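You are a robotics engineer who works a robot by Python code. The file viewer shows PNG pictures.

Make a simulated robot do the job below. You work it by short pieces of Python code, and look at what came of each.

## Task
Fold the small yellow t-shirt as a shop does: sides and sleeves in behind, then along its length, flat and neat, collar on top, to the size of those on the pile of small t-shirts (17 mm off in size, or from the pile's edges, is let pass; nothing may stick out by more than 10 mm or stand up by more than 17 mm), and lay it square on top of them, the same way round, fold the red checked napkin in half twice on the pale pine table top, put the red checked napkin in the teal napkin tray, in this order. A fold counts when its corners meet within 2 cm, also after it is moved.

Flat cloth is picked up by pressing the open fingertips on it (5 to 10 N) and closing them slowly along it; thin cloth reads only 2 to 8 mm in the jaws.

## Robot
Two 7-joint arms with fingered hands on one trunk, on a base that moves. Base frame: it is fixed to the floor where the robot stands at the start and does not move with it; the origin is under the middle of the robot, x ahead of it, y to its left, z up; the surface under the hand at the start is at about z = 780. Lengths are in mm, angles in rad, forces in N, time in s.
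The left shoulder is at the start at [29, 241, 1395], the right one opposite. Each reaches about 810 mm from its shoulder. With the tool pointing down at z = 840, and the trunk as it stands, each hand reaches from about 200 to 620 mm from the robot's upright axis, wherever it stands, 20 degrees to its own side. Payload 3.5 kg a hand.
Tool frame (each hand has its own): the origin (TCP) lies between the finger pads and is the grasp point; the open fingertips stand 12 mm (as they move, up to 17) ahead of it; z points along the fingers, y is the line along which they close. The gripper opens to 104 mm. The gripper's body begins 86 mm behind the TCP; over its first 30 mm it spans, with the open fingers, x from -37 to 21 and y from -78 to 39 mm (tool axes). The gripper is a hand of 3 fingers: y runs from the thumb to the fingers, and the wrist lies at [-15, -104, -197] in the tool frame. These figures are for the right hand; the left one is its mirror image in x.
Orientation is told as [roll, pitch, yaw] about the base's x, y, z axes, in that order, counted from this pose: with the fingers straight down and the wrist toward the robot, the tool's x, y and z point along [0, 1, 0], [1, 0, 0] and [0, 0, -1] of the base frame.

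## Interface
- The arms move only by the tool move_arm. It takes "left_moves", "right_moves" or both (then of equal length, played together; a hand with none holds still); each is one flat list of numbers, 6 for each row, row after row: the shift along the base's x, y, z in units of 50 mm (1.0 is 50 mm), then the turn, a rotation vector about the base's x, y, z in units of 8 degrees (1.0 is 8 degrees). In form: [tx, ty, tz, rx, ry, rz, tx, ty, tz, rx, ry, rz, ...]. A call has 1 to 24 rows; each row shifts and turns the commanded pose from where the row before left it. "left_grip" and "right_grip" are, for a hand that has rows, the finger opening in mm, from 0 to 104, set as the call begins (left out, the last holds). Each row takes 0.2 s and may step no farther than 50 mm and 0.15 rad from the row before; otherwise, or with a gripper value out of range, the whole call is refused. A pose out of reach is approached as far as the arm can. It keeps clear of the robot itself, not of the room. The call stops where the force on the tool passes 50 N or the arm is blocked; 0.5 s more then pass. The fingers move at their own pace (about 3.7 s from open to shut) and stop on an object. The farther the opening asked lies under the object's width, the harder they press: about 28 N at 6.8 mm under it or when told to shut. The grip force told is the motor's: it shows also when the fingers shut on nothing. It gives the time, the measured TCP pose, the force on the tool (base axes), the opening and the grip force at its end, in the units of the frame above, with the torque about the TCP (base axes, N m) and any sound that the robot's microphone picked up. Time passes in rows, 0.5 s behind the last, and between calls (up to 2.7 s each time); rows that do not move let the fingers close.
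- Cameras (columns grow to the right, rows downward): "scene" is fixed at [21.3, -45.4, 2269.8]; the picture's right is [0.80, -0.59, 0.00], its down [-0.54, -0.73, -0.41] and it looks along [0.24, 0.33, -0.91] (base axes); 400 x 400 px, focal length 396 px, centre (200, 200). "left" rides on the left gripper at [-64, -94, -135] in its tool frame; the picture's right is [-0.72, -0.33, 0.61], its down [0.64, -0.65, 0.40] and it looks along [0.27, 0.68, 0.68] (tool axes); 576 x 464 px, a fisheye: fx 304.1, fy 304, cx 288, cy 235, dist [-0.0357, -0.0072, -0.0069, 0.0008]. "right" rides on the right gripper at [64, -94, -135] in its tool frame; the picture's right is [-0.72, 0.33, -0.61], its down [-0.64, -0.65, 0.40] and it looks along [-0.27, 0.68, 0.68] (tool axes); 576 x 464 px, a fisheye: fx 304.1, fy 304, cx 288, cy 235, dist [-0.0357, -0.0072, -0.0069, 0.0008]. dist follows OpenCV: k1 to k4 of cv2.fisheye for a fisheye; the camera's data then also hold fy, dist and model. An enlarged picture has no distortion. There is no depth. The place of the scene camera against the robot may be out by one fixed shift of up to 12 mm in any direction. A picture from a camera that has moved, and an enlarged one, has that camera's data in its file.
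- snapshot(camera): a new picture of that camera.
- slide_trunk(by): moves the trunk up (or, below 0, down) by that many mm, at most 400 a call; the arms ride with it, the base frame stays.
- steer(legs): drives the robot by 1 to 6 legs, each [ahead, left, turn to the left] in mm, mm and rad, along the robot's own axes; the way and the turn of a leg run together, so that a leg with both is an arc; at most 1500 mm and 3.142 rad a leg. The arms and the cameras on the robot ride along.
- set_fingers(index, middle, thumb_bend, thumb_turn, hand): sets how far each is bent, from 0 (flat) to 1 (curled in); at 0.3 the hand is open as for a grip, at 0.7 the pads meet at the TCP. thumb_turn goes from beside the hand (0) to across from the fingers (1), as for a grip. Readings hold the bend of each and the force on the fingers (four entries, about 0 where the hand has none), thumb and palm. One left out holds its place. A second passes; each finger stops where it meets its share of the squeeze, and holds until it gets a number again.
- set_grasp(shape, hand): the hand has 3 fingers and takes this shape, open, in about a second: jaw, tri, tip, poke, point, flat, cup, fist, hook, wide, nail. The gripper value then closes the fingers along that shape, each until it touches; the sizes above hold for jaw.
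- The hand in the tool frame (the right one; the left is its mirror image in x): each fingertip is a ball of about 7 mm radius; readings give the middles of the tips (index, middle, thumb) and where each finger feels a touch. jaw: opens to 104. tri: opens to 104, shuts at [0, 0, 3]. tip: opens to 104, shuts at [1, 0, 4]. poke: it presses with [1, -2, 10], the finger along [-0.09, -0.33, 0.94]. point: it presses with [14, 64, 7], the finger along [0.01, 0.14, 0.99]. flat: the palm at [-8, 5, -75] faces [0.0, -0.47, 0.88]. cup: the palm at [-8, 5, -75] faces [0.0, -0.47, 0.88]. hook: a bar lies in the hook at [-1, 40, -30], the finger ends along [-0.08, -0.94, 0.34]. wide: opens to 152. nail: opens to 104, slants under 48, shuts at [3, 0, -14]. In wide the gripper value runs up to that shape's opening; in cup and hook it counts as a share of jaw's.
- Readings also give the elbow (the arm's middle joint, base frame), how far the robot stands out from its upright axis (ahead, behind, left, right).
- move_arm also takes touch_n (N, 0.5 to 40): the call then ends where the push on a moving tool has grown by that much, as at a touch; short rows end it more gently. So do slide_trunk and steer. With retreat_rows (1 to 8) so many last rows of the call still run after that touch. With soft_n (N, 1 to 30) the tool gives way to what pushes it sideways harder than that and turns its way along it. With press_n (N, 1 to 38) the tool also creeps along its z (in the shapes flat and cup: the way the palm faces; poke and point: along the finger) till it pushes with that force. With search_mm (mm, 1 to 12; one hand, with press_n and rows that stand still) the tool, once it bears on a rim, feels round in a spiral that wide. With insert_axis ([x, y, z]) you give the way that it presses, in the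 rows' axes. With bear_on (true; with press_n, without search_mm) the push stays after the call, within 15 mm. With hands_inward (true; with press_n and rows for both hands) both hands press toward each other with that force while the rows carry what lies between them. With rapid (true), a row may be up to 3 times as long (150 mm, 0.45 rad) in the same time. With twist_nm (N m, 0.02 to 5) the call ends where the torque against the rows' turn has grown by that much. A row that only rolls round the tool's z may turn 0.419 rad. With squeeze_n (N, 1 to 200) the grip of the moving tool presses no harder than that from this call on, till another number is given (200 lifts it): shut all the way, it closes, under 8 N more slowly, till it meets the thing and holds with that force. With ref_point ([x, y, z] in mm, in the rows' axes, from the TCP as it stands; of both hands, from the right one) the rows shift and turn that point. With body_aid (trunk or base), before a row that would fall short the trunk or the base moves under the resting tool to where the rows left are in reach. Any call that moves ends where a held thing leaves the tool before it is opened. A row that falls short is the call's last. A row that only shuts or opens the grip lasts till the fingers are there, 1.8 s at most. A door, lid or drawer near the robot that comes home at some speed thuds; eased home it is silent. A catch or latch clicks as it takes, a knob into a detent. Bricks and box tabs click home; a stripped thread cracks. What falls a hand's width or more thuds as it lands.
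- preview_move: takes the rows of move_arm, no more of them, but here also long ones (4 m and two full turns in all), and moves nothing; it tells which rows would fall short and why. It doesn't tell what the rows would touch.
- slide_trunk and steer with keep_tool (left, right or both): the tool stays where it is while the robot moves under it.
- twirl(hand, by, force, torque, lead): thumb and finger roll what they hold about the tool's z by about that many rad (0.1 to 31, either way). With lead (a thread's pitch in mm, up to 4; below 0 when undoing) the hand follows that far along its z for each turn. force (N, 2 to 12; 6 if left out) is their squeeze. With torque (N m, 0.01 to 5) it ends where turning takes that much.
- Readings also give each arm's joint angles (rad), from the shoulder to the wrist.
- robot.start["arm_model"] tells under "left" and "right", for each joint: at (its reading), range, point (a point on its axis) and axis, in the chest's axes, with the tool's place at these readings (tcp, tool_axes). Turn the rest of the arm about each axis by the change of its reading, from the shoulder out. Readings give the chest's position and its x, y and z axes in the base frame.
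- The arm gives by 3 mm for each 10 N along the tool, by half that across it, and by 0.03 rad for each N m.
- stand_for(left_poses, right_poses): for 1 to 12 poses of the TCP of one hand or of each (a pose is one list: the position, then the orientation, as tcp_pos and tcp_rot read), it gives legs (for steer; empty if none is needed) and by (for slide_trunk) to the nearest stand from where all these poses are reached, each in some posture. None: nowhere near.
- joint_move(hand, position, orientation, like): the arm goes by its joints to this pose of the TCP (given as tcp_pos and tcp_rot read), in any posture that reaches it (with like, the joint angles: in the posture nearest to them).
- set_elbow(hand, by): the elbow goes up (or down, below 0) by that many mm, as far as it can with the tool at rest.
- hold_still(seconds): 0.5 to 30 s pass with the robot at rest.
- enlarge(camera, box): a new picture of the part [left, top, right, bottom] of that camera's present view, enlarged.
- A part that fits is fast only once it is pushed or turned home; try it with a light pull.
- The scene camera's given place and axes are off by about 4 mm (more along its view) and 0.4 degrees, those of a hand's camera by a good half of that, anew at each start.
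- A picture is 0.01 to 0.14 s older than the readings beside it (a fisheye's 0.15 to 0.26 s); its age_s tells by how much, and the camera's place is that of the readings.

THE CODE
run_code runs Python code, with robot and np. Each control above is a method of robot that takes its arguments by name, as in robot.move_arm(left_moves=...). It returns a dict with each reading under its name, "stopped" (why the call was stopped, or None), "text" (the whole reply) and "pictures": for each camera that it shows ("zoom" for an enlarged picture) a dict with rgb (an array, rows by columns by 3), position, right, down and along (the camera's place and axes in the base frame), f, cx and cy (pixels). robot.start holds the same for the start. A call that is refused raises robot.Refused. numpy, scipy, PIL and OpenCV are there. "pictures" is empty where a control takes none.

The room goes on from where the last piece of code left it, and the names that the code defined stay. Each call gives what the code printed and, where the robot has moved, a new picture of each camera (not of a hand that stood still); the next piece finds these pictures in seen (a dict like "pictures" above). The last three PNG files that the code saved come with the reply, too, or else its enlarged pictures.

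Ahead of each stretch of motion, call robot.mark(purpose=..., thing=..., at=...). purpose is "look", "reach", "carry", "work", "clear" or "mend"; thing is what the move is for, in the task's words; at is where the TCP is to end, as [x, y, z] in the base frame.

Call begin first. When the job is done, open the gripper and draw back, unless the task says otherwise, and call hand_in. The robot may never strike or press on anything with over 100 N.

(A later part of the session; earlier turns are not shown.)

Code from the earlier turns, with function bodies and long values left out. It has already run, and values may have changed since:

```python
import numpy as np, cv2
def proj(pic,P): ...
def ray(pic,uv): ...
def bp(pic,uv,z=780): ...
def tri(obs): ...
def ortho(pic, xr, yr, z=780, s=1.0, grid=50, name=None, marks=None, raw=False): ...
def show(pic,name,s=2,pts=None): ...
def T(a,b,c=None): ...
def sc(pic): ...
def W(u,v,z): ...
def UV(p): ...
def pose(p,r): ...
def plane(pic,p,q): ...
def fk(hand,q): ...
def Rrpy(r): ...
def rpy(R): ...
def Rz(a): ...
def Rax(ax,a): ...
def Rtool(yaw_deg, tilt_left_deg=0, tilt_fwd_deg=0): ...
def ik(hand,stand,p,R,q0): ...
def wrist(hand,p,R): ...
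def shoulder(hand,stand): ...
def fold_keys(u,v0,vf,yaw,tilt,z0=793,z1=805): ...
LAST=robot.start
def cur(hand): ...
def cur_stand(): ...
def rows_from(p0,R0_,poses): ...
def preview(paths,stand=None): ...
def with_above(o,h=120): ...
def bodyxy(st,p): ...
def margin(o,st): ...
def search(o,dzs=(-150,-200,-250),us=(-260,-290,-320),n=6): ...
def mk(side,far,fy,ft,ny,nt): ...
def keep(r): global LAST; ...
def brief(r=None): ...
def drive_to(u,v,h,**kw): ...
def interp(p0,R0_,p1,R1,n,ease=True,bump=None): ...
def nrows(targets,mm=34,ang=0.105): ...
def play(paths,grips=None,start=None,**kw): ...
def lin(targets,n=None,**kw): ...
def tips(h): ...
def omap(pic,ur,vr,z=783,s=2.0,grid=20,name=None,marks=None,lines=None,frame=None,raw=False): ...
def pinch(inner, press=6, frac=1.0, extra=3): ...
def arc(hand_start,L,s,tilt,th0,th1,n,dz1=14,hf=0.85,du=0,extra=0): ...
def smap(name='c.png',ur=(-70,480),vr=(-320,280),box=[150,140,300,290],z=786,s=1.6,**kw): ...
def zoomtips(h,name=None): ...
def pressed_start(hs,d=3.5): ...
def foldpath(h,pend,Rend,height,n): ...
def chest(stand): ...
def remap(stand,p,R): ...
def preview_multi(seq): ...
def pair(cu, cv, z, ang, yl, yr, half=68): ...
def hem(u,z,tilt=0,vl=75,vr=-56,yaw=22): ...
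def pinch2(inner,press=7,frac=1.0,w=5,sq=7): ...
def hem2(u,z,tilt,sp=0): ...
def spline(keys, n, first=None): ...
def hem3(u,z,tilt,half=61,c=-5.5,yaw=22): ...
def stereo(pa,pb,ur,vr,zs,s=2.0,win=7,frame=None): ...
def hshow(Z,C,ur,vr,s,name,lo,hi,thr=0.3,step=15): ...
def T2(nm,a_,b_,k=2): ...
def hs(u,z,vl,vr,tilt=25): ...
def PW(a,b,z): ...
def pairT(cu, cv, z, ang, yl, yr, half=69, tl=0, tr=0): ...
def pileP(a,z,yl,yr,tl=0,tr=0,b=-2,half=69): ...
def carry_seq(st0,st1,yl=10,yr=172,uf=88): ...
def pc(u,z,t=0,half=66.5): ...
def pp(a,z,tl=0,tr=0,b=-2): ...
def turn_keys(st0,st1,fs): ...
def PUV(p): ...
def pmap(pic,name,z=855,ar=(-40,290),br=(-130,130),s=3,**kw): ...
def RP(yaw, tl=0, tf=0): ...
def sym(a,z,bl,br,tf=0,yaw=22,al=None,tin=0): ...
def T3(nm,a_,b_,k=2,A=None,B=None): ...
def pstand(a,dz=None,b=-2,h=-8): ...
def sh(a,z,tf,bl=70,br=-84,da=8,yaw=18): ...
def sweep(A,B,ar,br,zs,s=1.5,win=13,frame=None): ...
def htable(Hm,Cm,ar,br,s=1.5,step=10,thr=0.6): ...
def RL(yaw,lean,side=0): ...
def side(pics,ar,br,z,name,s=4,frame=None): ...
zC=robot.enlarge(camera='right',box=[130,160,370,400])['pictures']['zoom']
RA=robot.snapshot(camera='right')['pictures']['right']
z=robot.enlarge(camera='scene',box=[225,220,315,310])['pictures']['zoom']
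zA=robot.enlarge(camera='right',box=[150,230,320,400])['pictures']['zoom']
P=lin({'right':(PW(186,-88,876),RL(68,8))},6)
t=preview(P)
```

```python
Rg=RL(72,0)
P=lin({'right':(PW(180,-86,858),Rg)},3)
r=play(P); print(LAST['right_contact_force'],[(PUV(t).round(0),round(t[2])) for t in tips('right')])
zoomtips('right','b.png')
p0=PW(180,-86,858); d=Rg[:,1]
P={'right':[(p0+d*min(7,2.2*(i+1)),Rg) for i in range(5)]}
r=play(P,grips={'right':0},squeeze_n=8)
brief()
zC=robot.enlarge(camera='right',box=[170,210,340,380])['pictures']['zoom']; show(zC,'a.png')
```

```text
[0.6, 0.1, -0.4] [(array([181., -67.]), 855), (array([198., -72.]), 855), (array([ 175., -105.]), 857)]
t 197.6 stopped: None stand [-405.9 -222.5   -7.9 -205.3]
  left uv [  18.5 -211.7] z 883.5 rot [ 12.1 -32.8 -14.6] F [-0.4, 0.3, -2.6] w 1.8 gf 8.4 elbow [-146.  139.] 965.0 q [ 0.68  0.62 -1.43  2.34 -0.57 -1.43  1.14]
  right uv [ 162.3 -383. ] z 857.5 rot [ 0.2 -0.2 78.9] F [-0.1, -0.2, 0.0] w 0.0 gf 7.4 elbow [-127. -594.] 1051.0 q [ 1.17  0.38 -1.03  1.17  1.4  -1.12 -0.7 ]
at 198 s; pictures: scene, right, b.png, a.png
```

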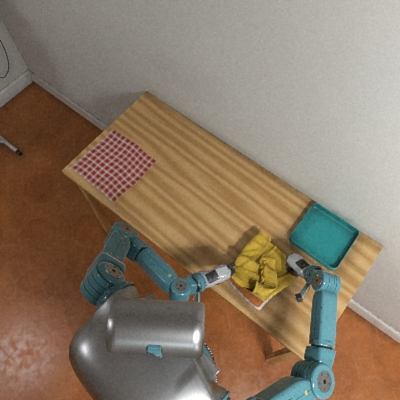

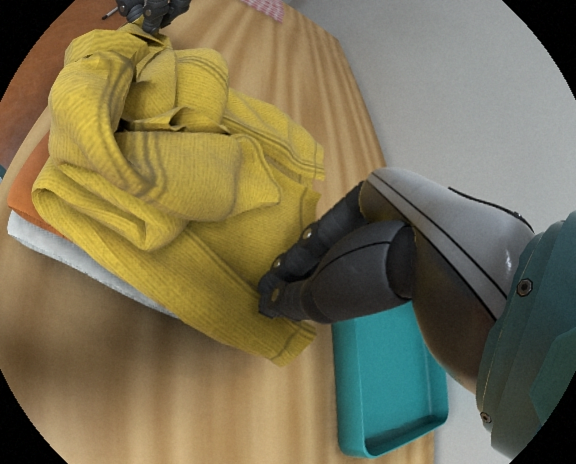

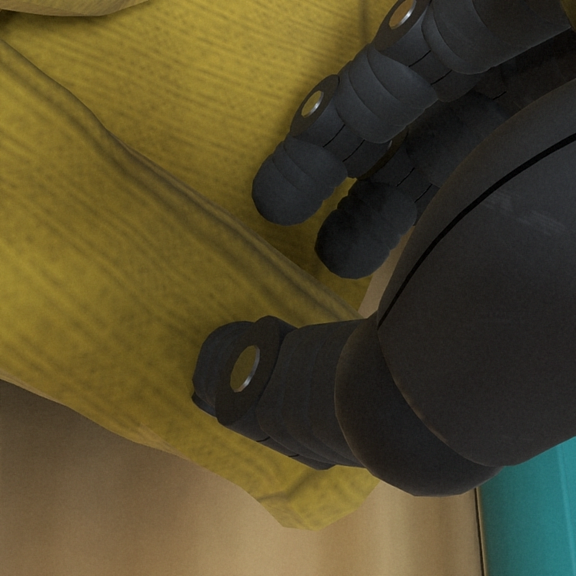

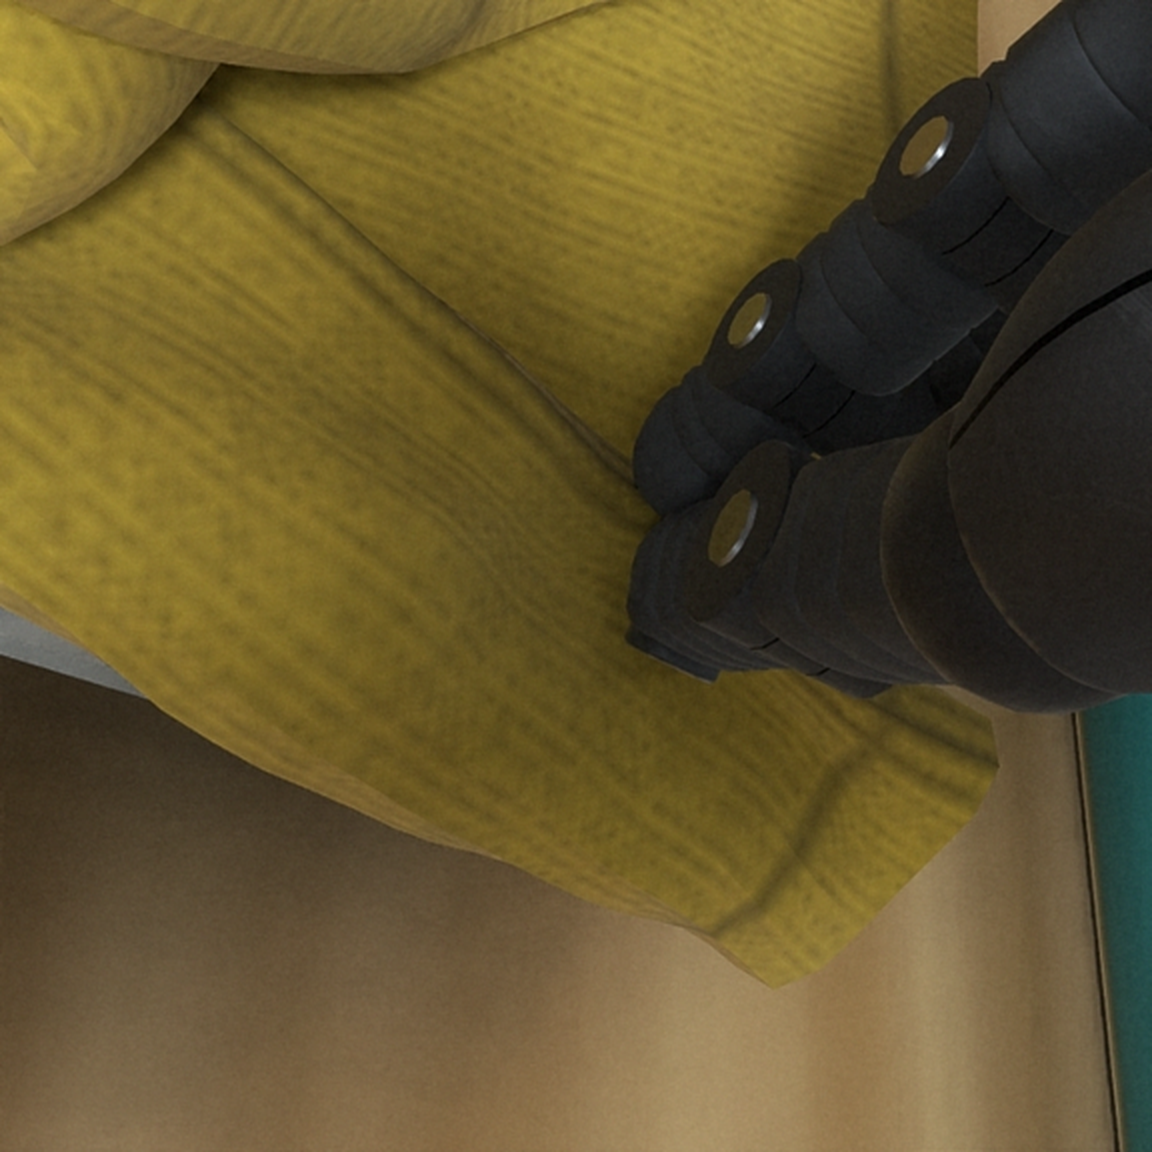

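```python
Rg=RL(72,24)
def at_fingers(a,b,z,R,w):  # TCP that puts the index tip's middle at (a,b,z)
    return PW(a,b,z)-R@np.array([6,w/2+7,4])
k0={'right':(PW(181,-79,868),RL(72,10))}
k1={'right':(at_fingers(180,-64,858,Rg,20),Rg)}
k2={'right':(at_fingers(180,-65,850,Rg,20),Rg)}
k3={'right':(at_fingers(179,-78,848.5,Rg,20),Rg)}
P={'right':spline([k0,k1],4)['right']+[k2['right']]+interp(*k2['right'],*k3['right'],3)}
t=preview(P); print(t)
if 'every row' in t:
    r=play(P,grips={'right':20})
    brief(); print(LAST['right_finger forces'],[(PUV(t).round(0),round(t[2])) for t in tips('right')])
    zC=robot.enlarge(camera='right',box=[170,210,340,380])['pictures']['zoom']; show(zC,'a.png')
```

```text
every row is in reach
t 199.8 stopped: None stand [-405.9 -222.5   -7.9 -205.3]
  left uv [  18.6 -211.7] z 883.5 rot [ 12.1 -32.8 -14.6] F [-0.3, 0.3, -2.5] w 1.8 gf 8.5 elbow [-146.  139.] 965.0 q [ 0.68  0.62 -1.43  2.34 -0.57 -1.43  1.14]
  right uv [ 158.7 -395.9] z 859.0 rot [ 0.  23.8 79.2] F [0.7, 1.3, -0.8] w 20.3 gf 0.2 elbow [ -88. -535.] 1092.0 q [ 1.35  0.18 -1.2   0.91  1.24 -1.39 -0.6 ]
[0.0, 0.0, 0.1, 0.1, 0.0, 0.1] [(array([179., -78.]), 848), (array([195., -83.]), 848), (array([ 174., -109.]), 863)]
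at 200 s; pictures: scene, right, a.png
```

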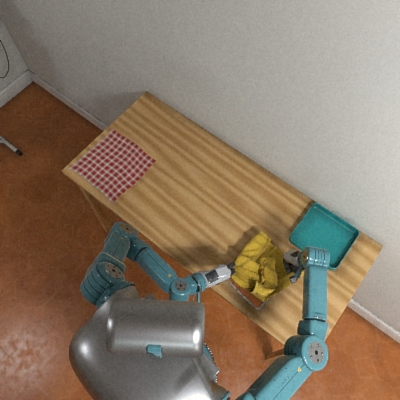

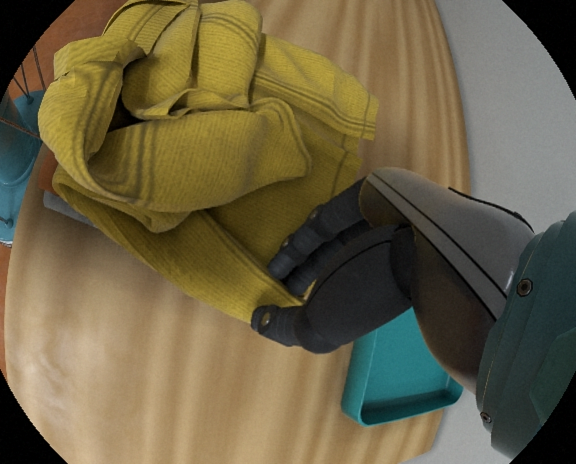

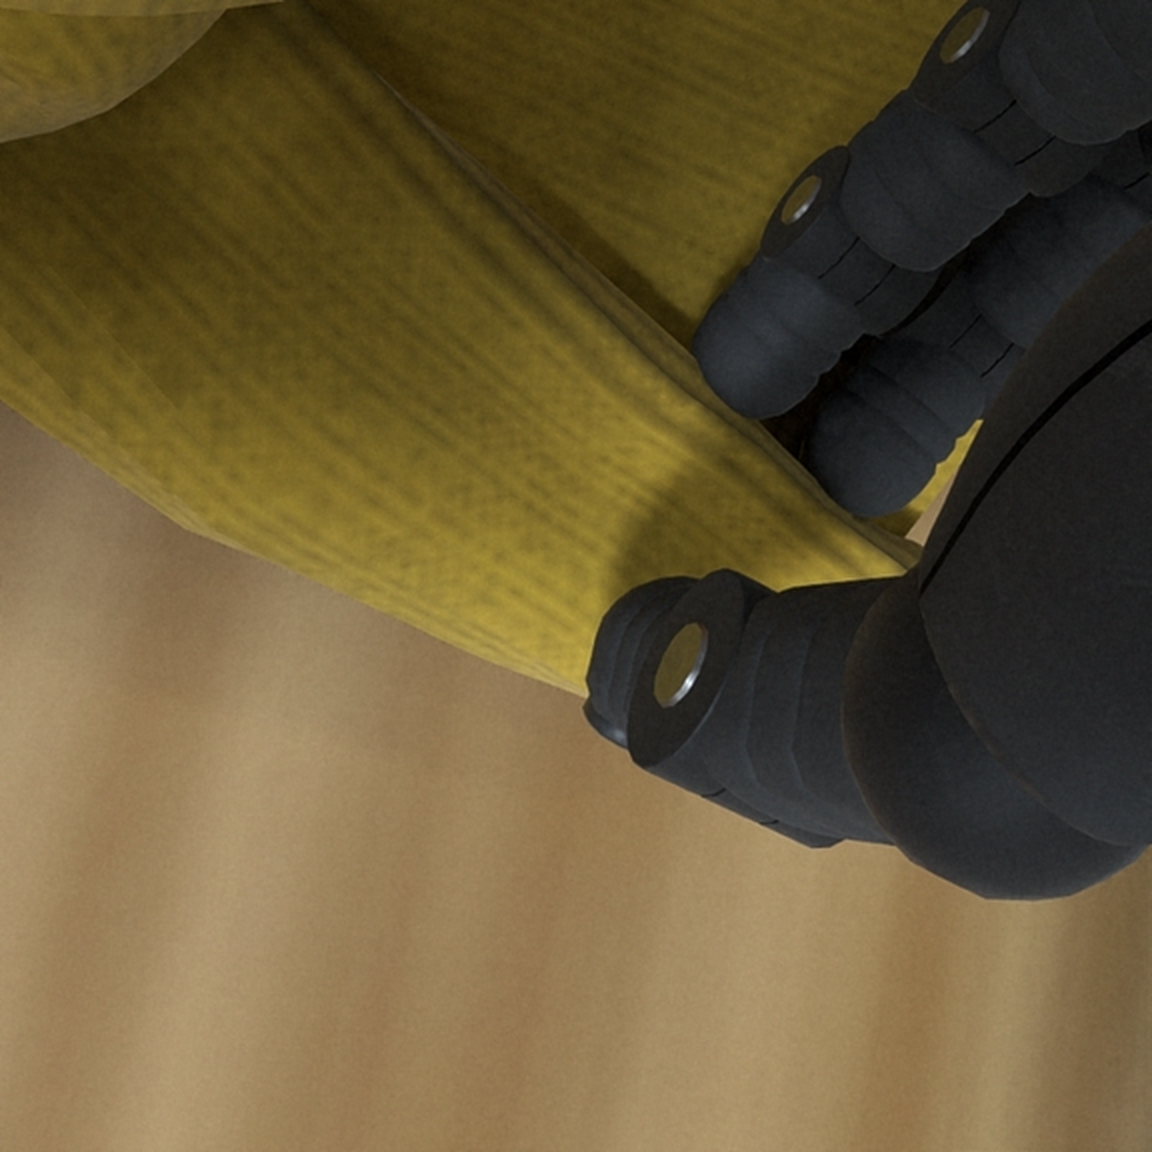

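```python
zA=robot.enlarge(camera='right',box=[10,0,250,240])['pictures']['zoom']
robot.mark(purpose='mend',thing='small yellow t-shirt',at=[float(x) for x in PW(62,-62,900)])
P=spline([{'right':(PW(178,-86,885),RL(70,18))},{'right':(PW(140,-76,930),RL(62,6))},{'right':(PW(72,-62,945),RL(55,0))}],8)
t=preview(P); print(t)
if 'every row' in t:
    r=play(P,grips={'right':36})
    brief()
    zB=robot.enlarge(camera='right',box=[100,190,360,450])['pictures']['zoom']
    show(zA,'a.png'); show(zB,'b.png')
    ar,br=(5,135),(-115,15)
    Hm,Cm=sweep(zA,zB,ar,br,np.arange(850,930,0.5),s=3,win=14); htable(Hm,Cm,ar,br,s=3,step=8,thr=0.45)
```

```text
every row is in reach
t 202.0 stopped: None stand [-405.9 -222.5   -7.9 -204.6]
  left uv [  18.6 -211.6] z 883.4 rot [ 12.1 -32.8 -14.6] F [-0.3, 0.3, -2.2] w 1.8 gf 8.9 elbow [-146.  139.] 966.0 q [ 0.68  0.62 -1.43  2.33 -0.57 -1.43  1.14]
  right uv [  55.  -350.7] z 944.8 rot [ 0.1  0.2 62.2] F [1.0, 0.0, -0.1] w 36.0 gf 0.0 elbow [-163. -654.] 1063.0 q [ 1.15  0.62 -1.04  1.97  1.08 -1.27  0.22]
       10    2   -6  -14  -22  -30  -38  -46  -54  -62  -70  -78  -86  -94 -102 -110
 130  866  884    .  855  856    .    .    .    .  896    .    .    .    .    .    .
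 122    .  876    .  896  856  861    .  878    .    .    .    .    .    .    .    .
 114    .  858    .  879  879  908  883  885  886    .  863  880    .    .    .    .
 106  860    .  880  877  877  882  883  886  888    .    .    .    .    .    .    .
  98  902    .    .  876    .  882  884    .  889    .    .    .  850    .    .    .
  90    .    .  926  858  862  882    .  886  888  880  871  850  850  901    .    .
  82  873  872  858  910  862  891  886  885  887  888    .  862  857  911  850    .
  74  873    .    .    .    .    .  882  878  886  895    .    .  865    .    .    .
  66    .    .    .  929  862  918    .  898  899  919  920    .  868    .    .    .
  58  901  903  905  893  904  903  900  899  911  912  914    .  884  850  883    .
  50  871  872  918  920    .    .  914  910  916    .  850  881  873  850  887    .
  42  877    .    .    .    .  921    .  916  895  885    .    .    .    .  927    .
  34  859  896  879    .    .  921  921    .    .  884    .  853    .    .    .    .
  26  895  895  896  853  879  879    .    .    .  896    .  853  866    .  889    .
  18  896  896    .    .    .    .    .  889  888    .    .  876    .    .    .    .
  10    .    .    .    .  892    .  925  923    .    .  926  924  922  907    .    .
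at 202 s; pictures: scene, right, a.png, b.png
```

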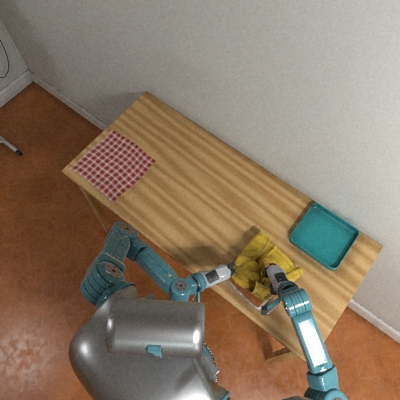

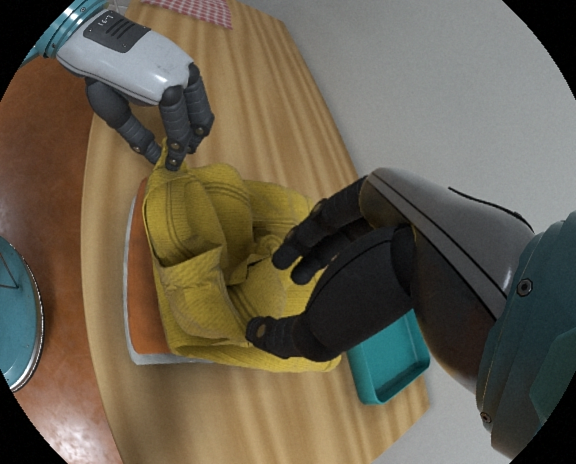

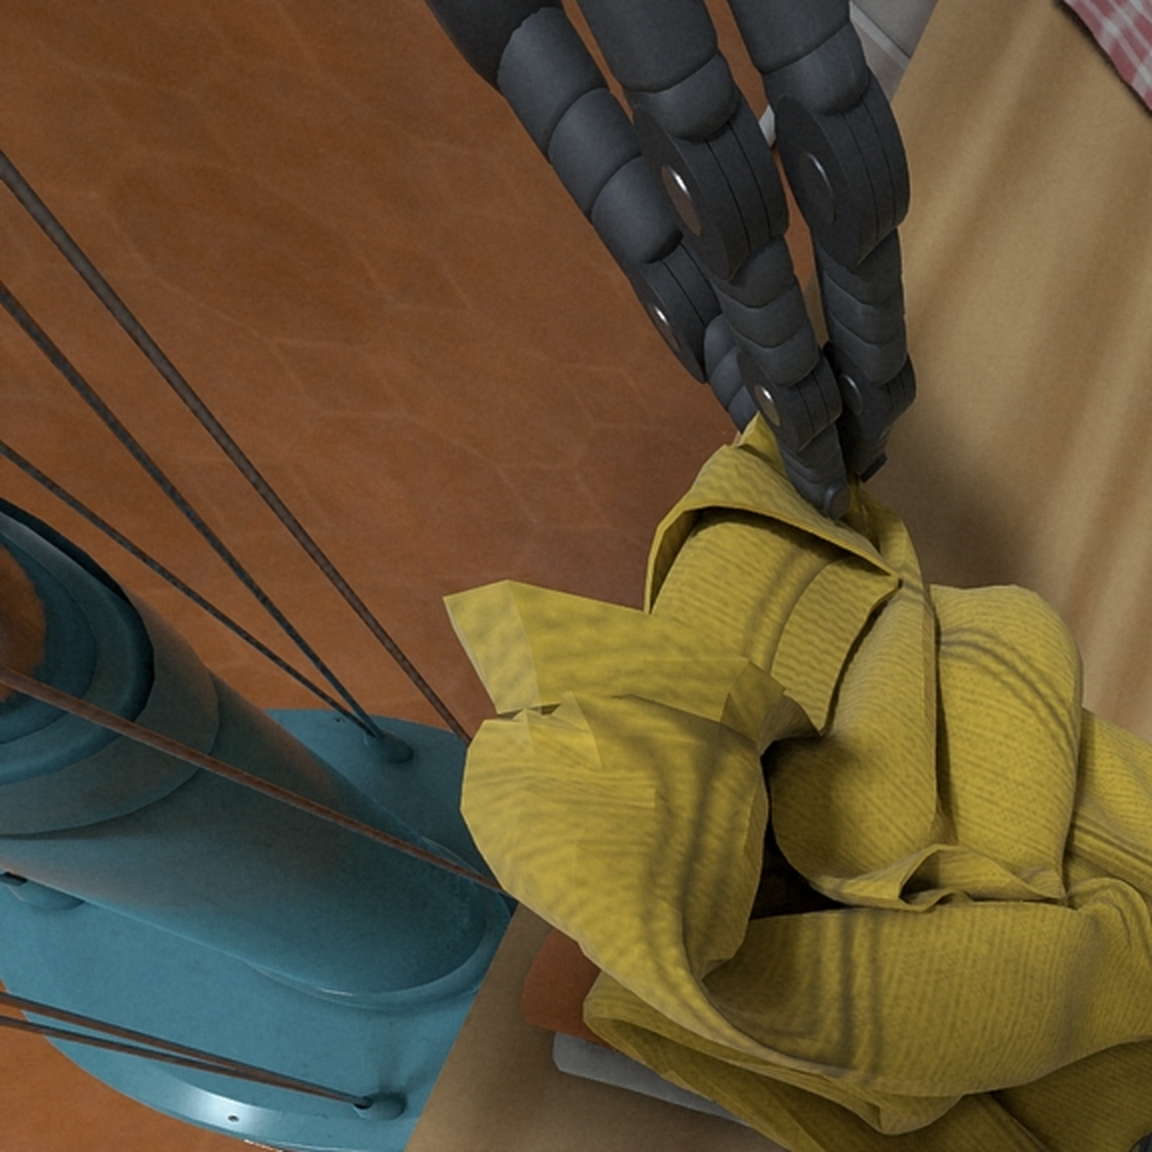

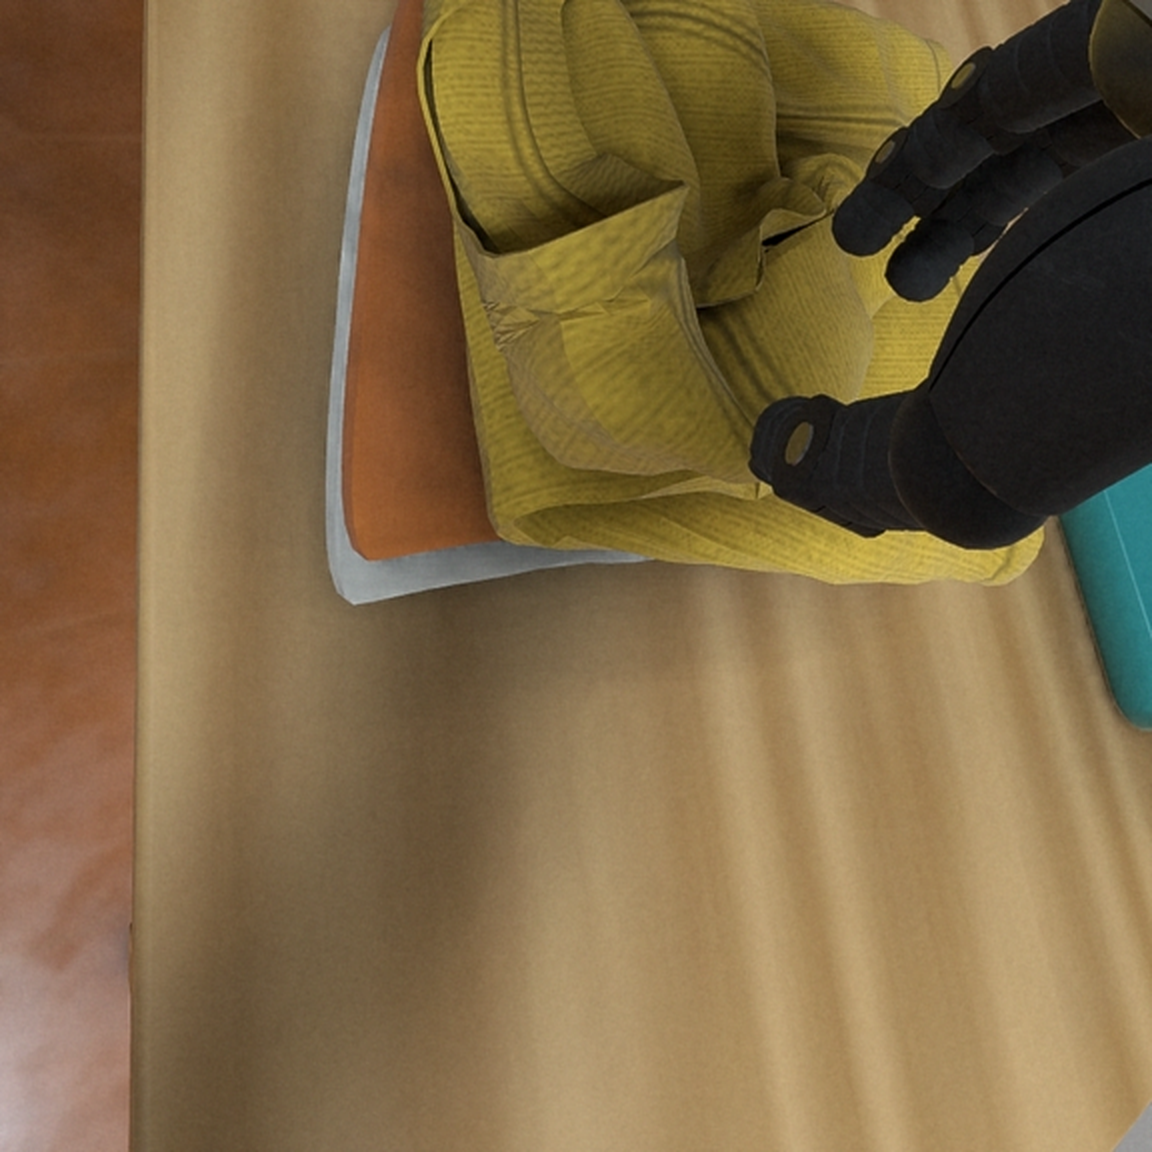

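```python
T3('collar front tip',(445,598),(497,257))
T3('collar back tip',(783,686),(688,184))
T3('collar base',(520,712),(510,322))
T3('seam low',(700,975),(752,455))
side([zA,zB],(0,120),(-115,0),908,'b.png',s=5)
```

```text
collar front tip [ 15.7 -37.8] 908.2 [1.7 1.7]
collar back tip [ 56.7 -18.8] 910.6 [0.3 0.3]
collar base [ 22.4 -45.8] 897.3 [3.6 3.6]
seam low [ 68.3 -78.4] 910.4 [2. 2.]
at 202 s; pictures: b.png
```

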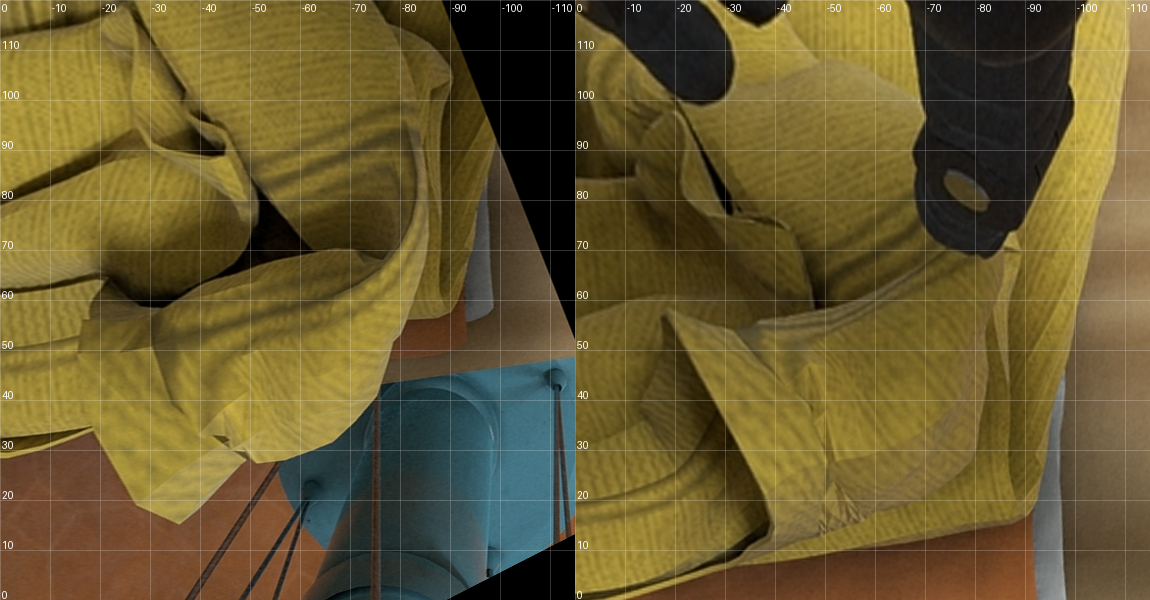

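```python
Rg=RL(22,18)
P=spline([{'right':(PW(60,-57,932),RL(28,14))},{'right':(PW(55,-58,904),Rg)}],6)
t=preview(P); print(t)
if 'every row' in t:
    r=play(P); print([(PUV(t).round(0),round(t[2])) for t in tips('right')])
    zoomtips('right','b.png')
    p0=PW(55,-58,904); d=Rg[:,1]
    r=play({'right':[(p0-d*min(5,1.0*(i+1)),Rg) for i in range(7)]},grips={'right':0},squeeze_n=9)
    brief()
    zC=robot.enlarge(camera='right',box=[150,200,350,400])['pictures']['zoom']; show(zC,'a.png')
```

```text
every row is in reach
[(array([ 74., -44.]), 892), (array([ 80., -60.]), 893), (array([ 31., -68.]), 908)]
t 209.0 stopped: None stand [-405.9 -222.5   -7.9 -204.6]
  left uv [  18.6 -211.8] z 883.5 rot [ 12.1 -32.8 -14.6] F [-0.3, 0.1, -2.3] w 1.8 gf 9.2 elbow [-146.  139.] 966.0 q [ 0.68  0.62 -1.43  2.33 -0.57 -1.43  1.14]
  right uv [  34.9 -345.9] z 906.2 rot [-0.1 18.3 29.1] F [1.8, 0.9, -0.6] w 0.0 gf 3.6 elbow [-131. -605.] 1056.0 q [ 1.19  0.43 -1.15  1.88  0.9  -1.66  0.86]
at 209 s; pictures: scene, right, b.png, a.png
```

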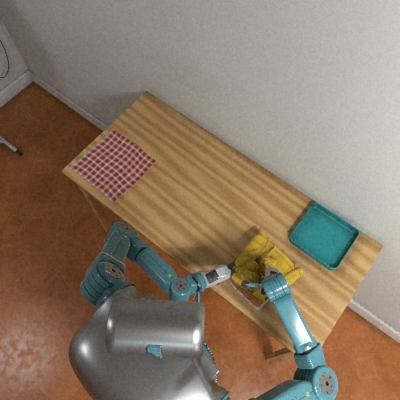

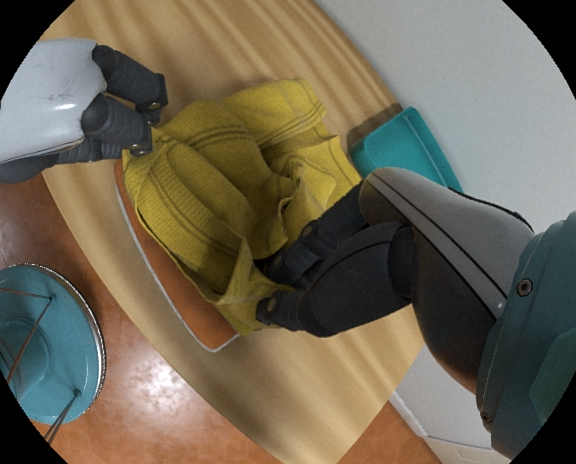

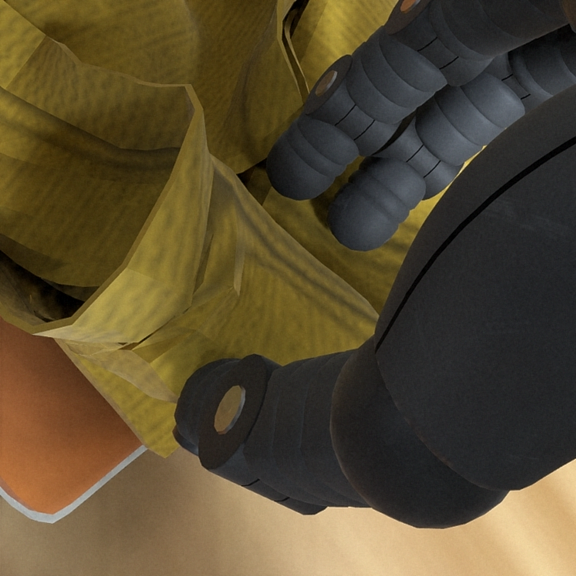

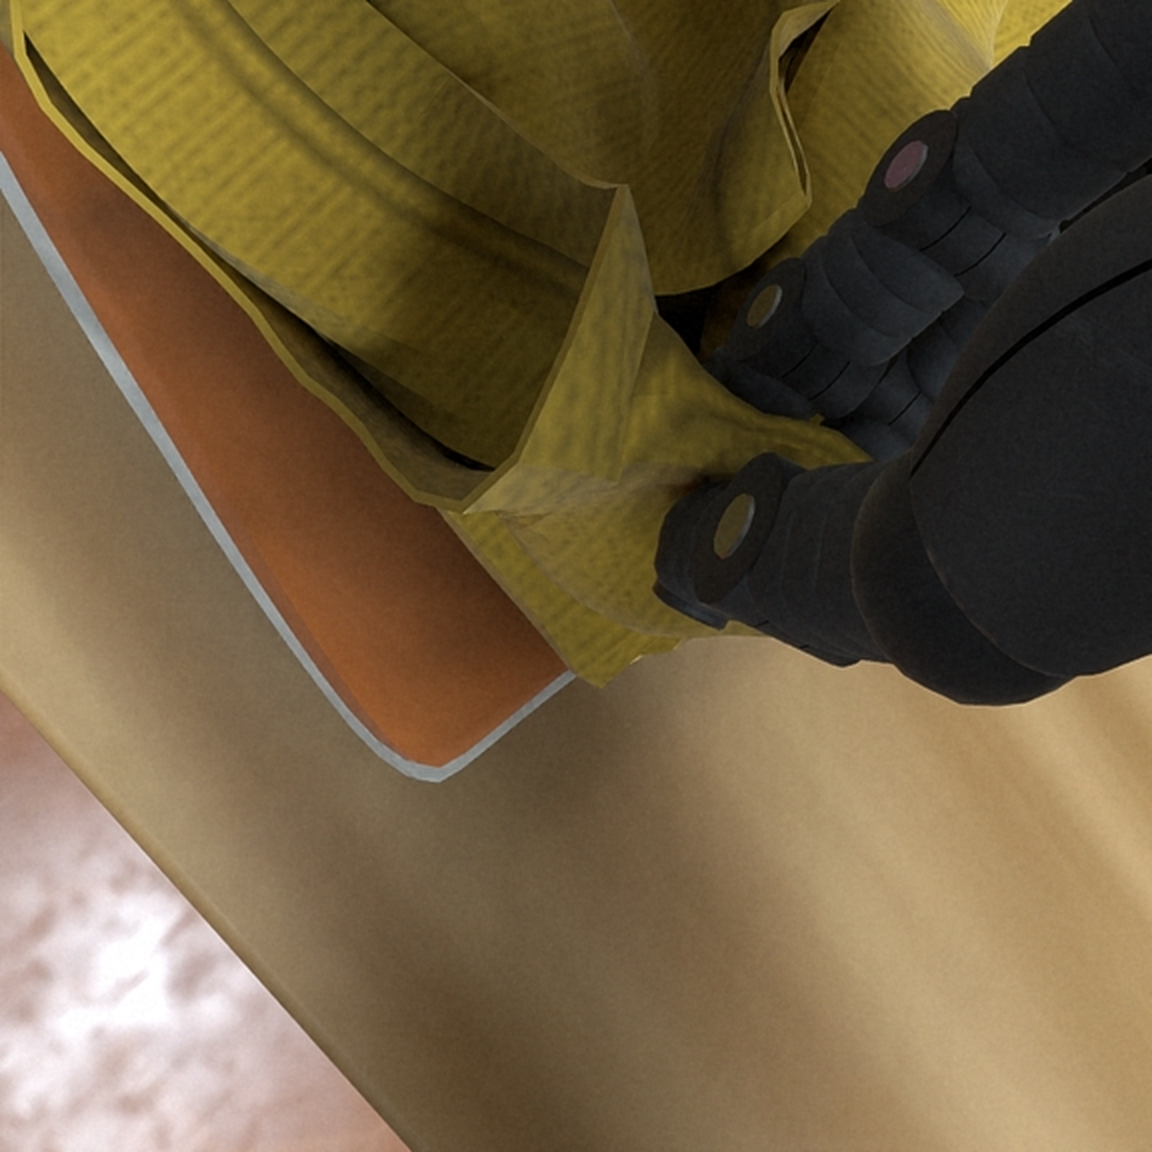

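```python
def shh(a,z,tf,bl=74,br=-86,yaw=20): return sym(a,z,bl,br,tf,yaw)
keys=[{'left':(PW(50,70,935),RP(-18,0,-22)),'right':(PW(62,-70,945),RP(20,0,4))},shh(95,1030,-18),shh(115,1150,-35),shh(125,1310,-52)]
P=spline(keys,20)
print(preview(P))
def tb(u,z,tf,vc=60,half=80,yaw=20): return {'left':(W(u,vc+half,z),Rtool(-yaw,0,tf)),'right':(W(u,vc-half,z),Rtool(yaw,0,tf))}
for us in (-400,-420,-440):
    st=(us,60,0,cur_stand()[3]); s0=cur_stand()
    seq=[(s0,k) for k in keys]+[(st,tb(*k)) for k in [(250,1300,-55),(420,1250,-55),(390,1180,-50),(300,1080,-42),(180,970,-35),(60,870,-32),(-25,800,-35)]]
    print(us,preview_multi(seq)[:600])
```

```text
every row is in reach
-400 every row is in reach
-420 every row is in reach
-440 left hand would fall short: row 6 (row 6: the arm is stretched; short by 12.0 mm and 0.0 rad; another posture of the arm reaches the last pose; with body_aid the robot looks for a place from which the rows are in reach)
right hand would fall short: row 6 (row 6: the arm is stretched; short by 10.0 mm and 0.0 rad; another posture of the arm reaches the last pose; with body_aid the robot looks for a place from which the rows are in reach)
at 209 s; pictures: scene
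```

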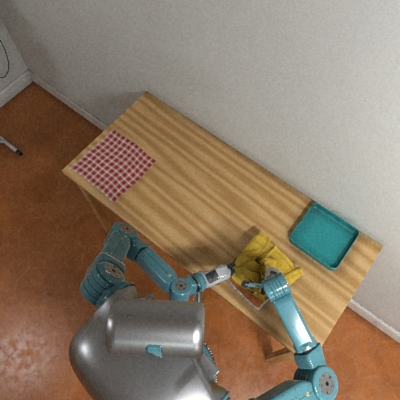

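```python
robot.mark(purpose='mend',thing='small yellow t-shirt',at=[float(x) for x in W(-25,60,800)])
full=spline(keys,20)
r=play({h:full[h][:9] for h in full},squeeze_n=10)
brief()
L=robot.snapshot(camera='left')['pictures']['left']; Rr=robot.snapshot(camera='right')['pictures']['right']
show(L,'l.png'); show(Rr,'r.png')
z=robot.enlarge(camera='scene',box=[215,215,325,325])['pictures']['zoom']; show(z,'s.png',s=2)
```

```text
t 211.7 stopped: None stand [-406.  -222.4   -7.9 -204.5]
  left uv [  99.1 -219.6] z 1041.0 rot [  7.1 -18.6 -14. ] F [0.1, -1.7, -2.3] w 0.2 gf 10.0 elbow [-45.  95.] 1059.0 q [ 1.16  0.5  -0.97  2.26  0.43 -1.67  0.85]
  right uv [  77.2 -378.5] z 1040.0 rot [ -7.1 -18.5  28.2] F [-1.4, 1.5, -0.4] w 0.0 gf 9.8 elbow [-151. -657.] 1091.0 q [ 1.27  0.62 -1.08  2.29  0.51 -1.59  0.96]
at 213 s; pictures: scene, right, left, l.png, r.png, s.png
```

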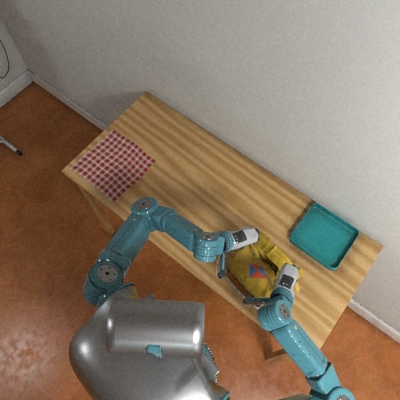

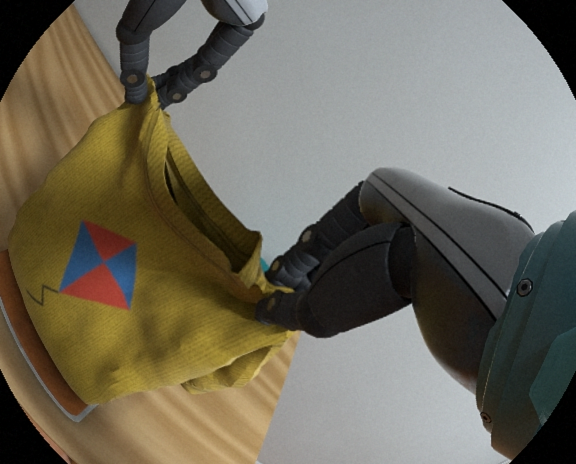

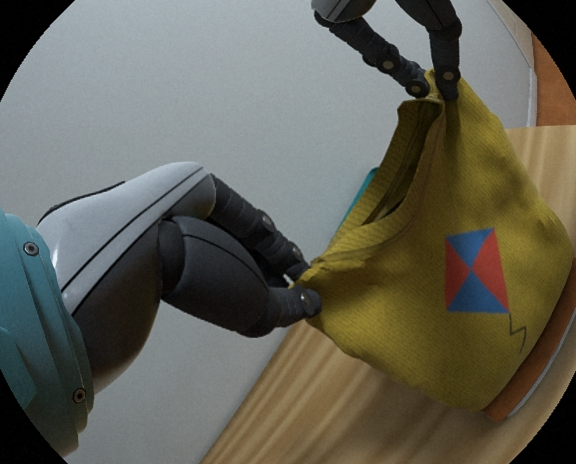

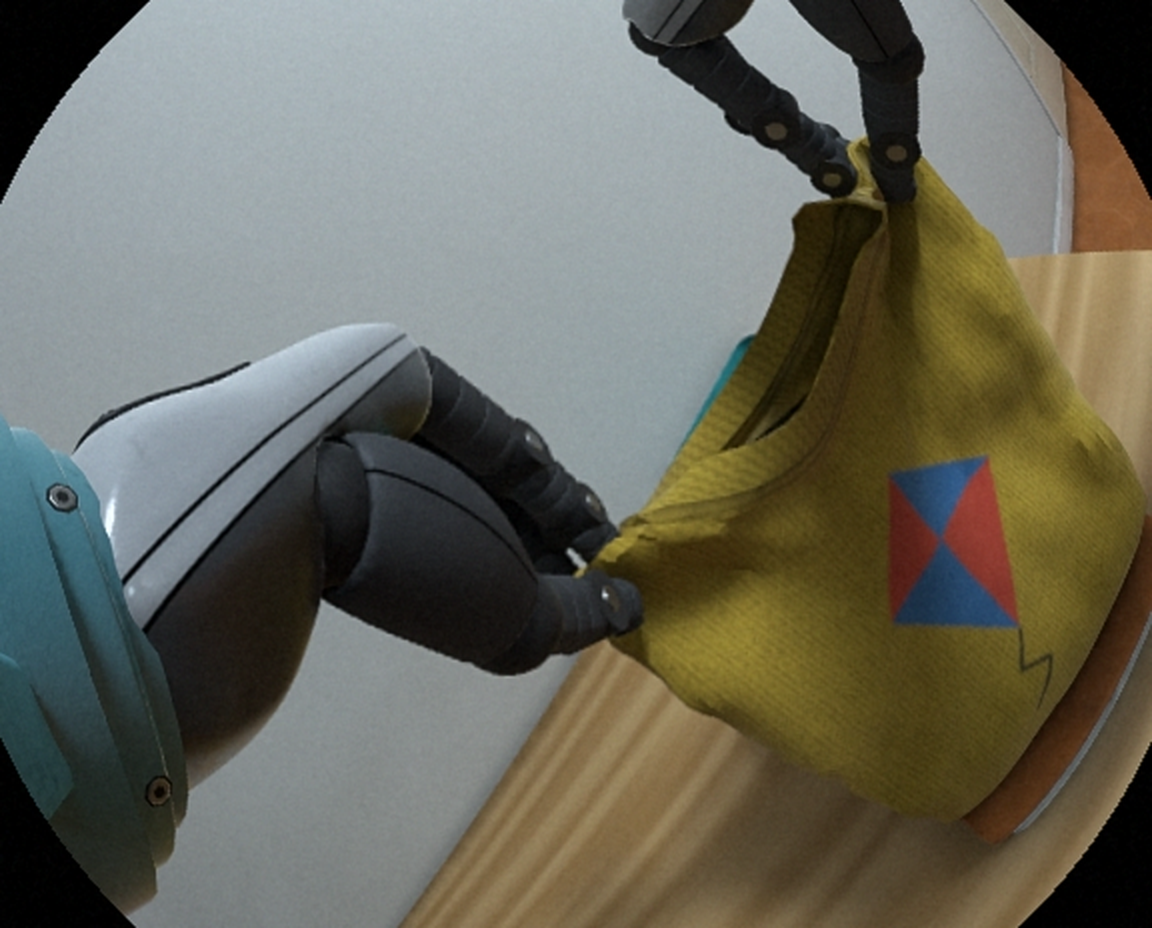

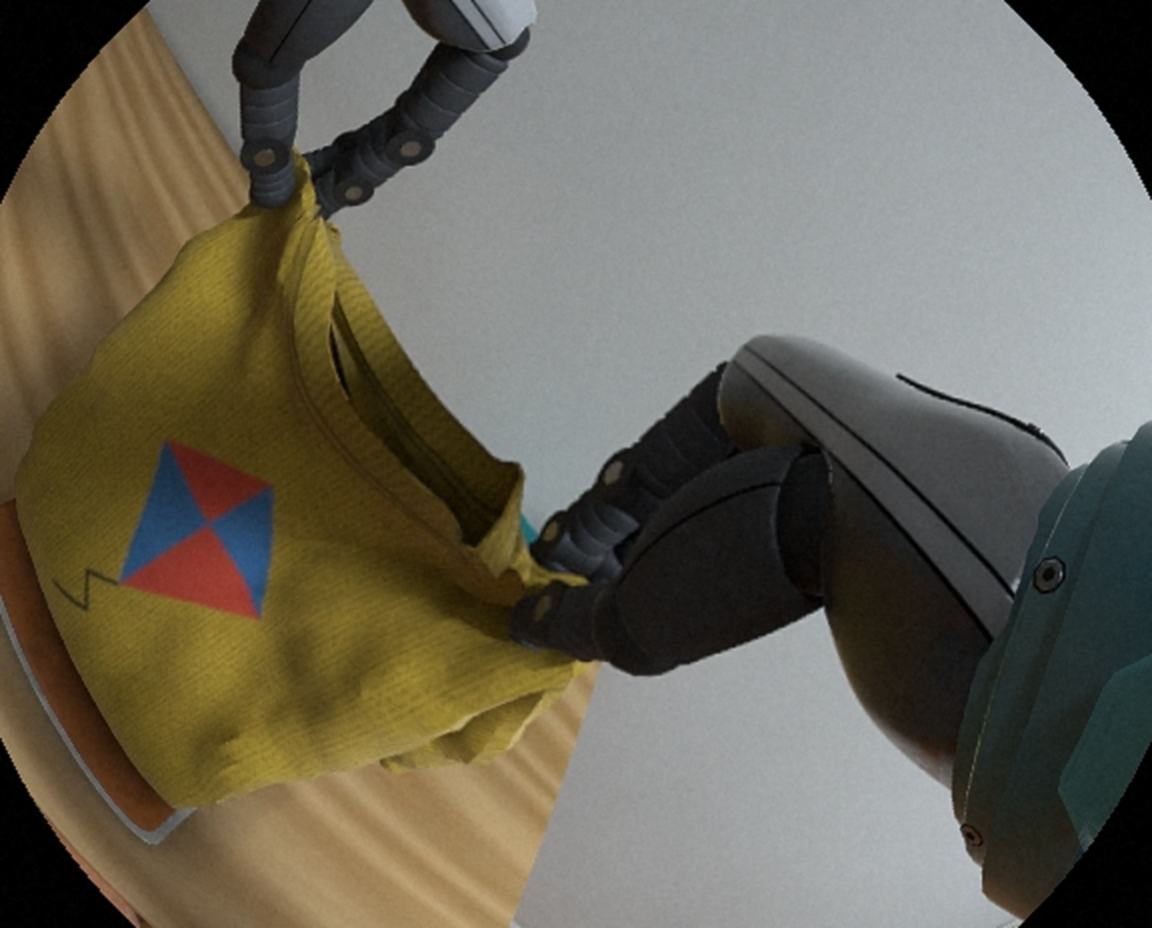

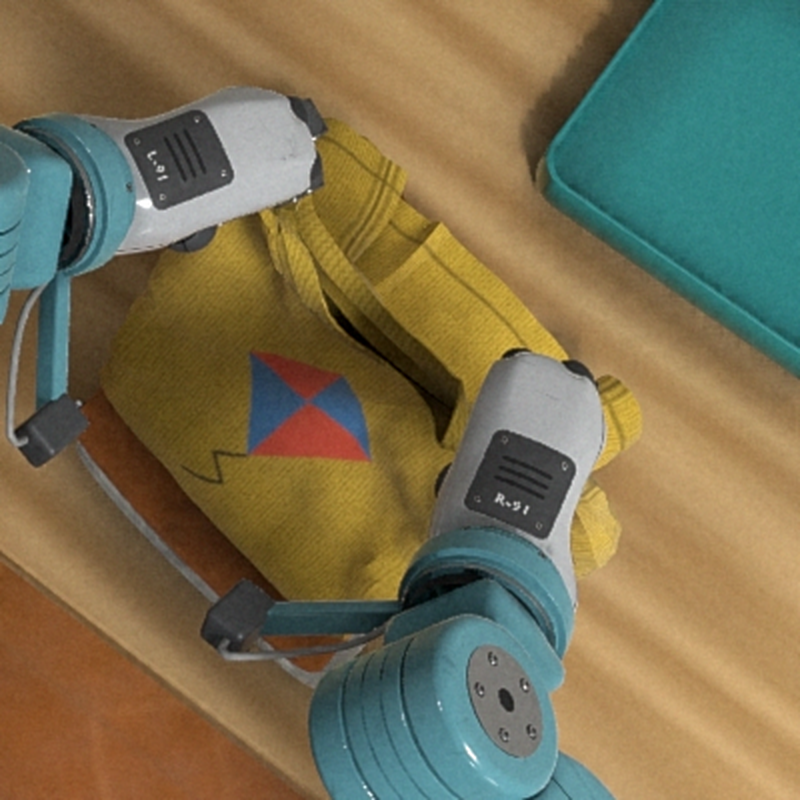

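```python
brief()
for h in ('left','right'): print(h,PUV(cur(h)[0]).round(1),cur(h)[0][2],LAST[h+'_fingertips'],LAST[h+'_finger forces'])
zl=zoomtips('left','a.png'); zr=zoomtips('right','b.png')
zo=robot.enlarge(camera='right',box=[40,10,140,110])['pictures']['zoom']; show(zo,'c.png',s=1)
```

```text
t 211.7 stopped: None stand [-406.  -222.4   -7.9 -204.5]
  left uv [  99.1 -219.6] z 1041.0 rot [  7.1 -18.6 -14. ] F [0.1, -1.7, -2.3] w 0.2 gf 10.0 elbow [-45.  95.] 1059.0 q [ 1.16  0.5  -0.97  2.26  0.43 -1.67  0.85]
  right uv [  77.2 -378.5] z 1040.0 rot [ -7.1 -18.5  28.2] F [-1.4, 1.5, -0.4] w 0.0 gf 9.8 elbow [-151. -657.] 1091.0 q [ 1.27  0.62 -1.08  2.29  0.51 -1.59  0.96]
left [96.8 73.9] 1041.0 [[-5.4, 6.7, 4.6], [10.8, 4.2, 3.6], [-1.1, -8.9, 2.6]] [0.1, 0.0, 0.0, 0.0, 0.0, 0.0]
right [ 97.2 -86.5] 1040.0 [[6.9, 1.8, 4.1], [-11.0, -0.1, 4.2], [-0.9, -10.8, 3.7]] [0.0, 0.1, 0.1, 0.0, 0.0, 0.0]
at 214 s; pictures: a.png, b.png, c.png
```

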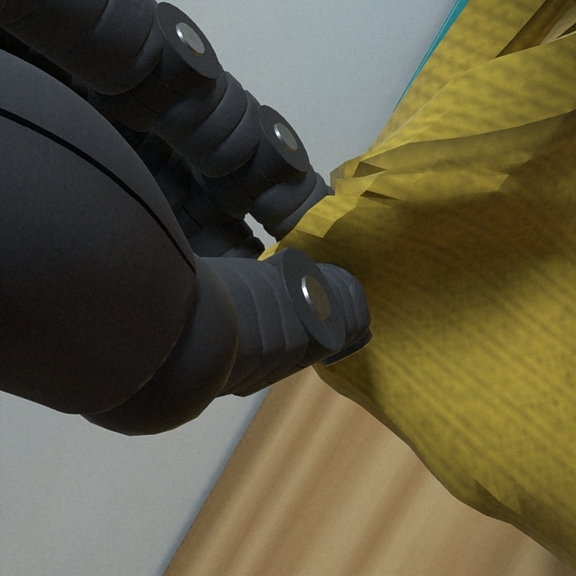

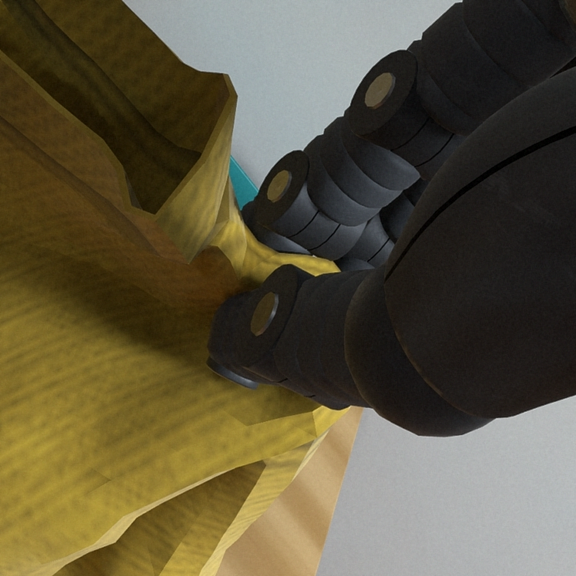

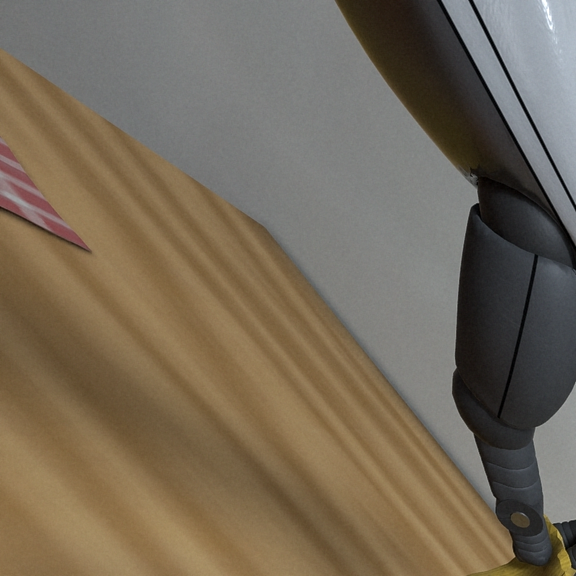

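```python
keys=[shh(108,1100,-27,68,-80,22),shh(118,1190,-37,68,-80,22),shh(125,1305,-46,68,-80,22)]
P=spline(keys,14)
t=preview(P); print(t)
if 'every row' in t:
    r=play(P,squeeze_n=10)
    brief()
    L=robot.snapshot(camera='left')['pictures']['left']; Rr=robot.snapshot(camera='right')['pictures']['right']
    show(L,'l.png'); show(Rr,'r.png')
    z=robot.enlarge(camera='scene',box=[205,200,345,340])['pictures']['zoom']; show(z,'s.png',s=2)
```

```text
every row is in reach
t 217.3 stopped: None stand [-406.  -222.4   -7.9 -204.2]
  left uv [ 127.2 -229.2] z 1304.1 rot [ 21.  -41.7 -23. ] F [-0.6, -0.4, -4.2] w 0.4 gf 10.0 elbow [-4. 53.] 1193.0 q [ 1.66  0.36 -0.78  2.1   0.49 -1.72  0.63]
  right uv [ 105.8 -376.1] z 1305.0 rot [-21.  -41.9  37.1] F [-3.1, -0.3, -1.1] w 0.0 gf 9.7 elbow [-113. -631.] 1217.0 q [ 1.75  0.5  -0.88  2.13  0.6  -1.64  0.74]
at 219 s; pictures: scene, right, left, l.png, r.png, s.png
```

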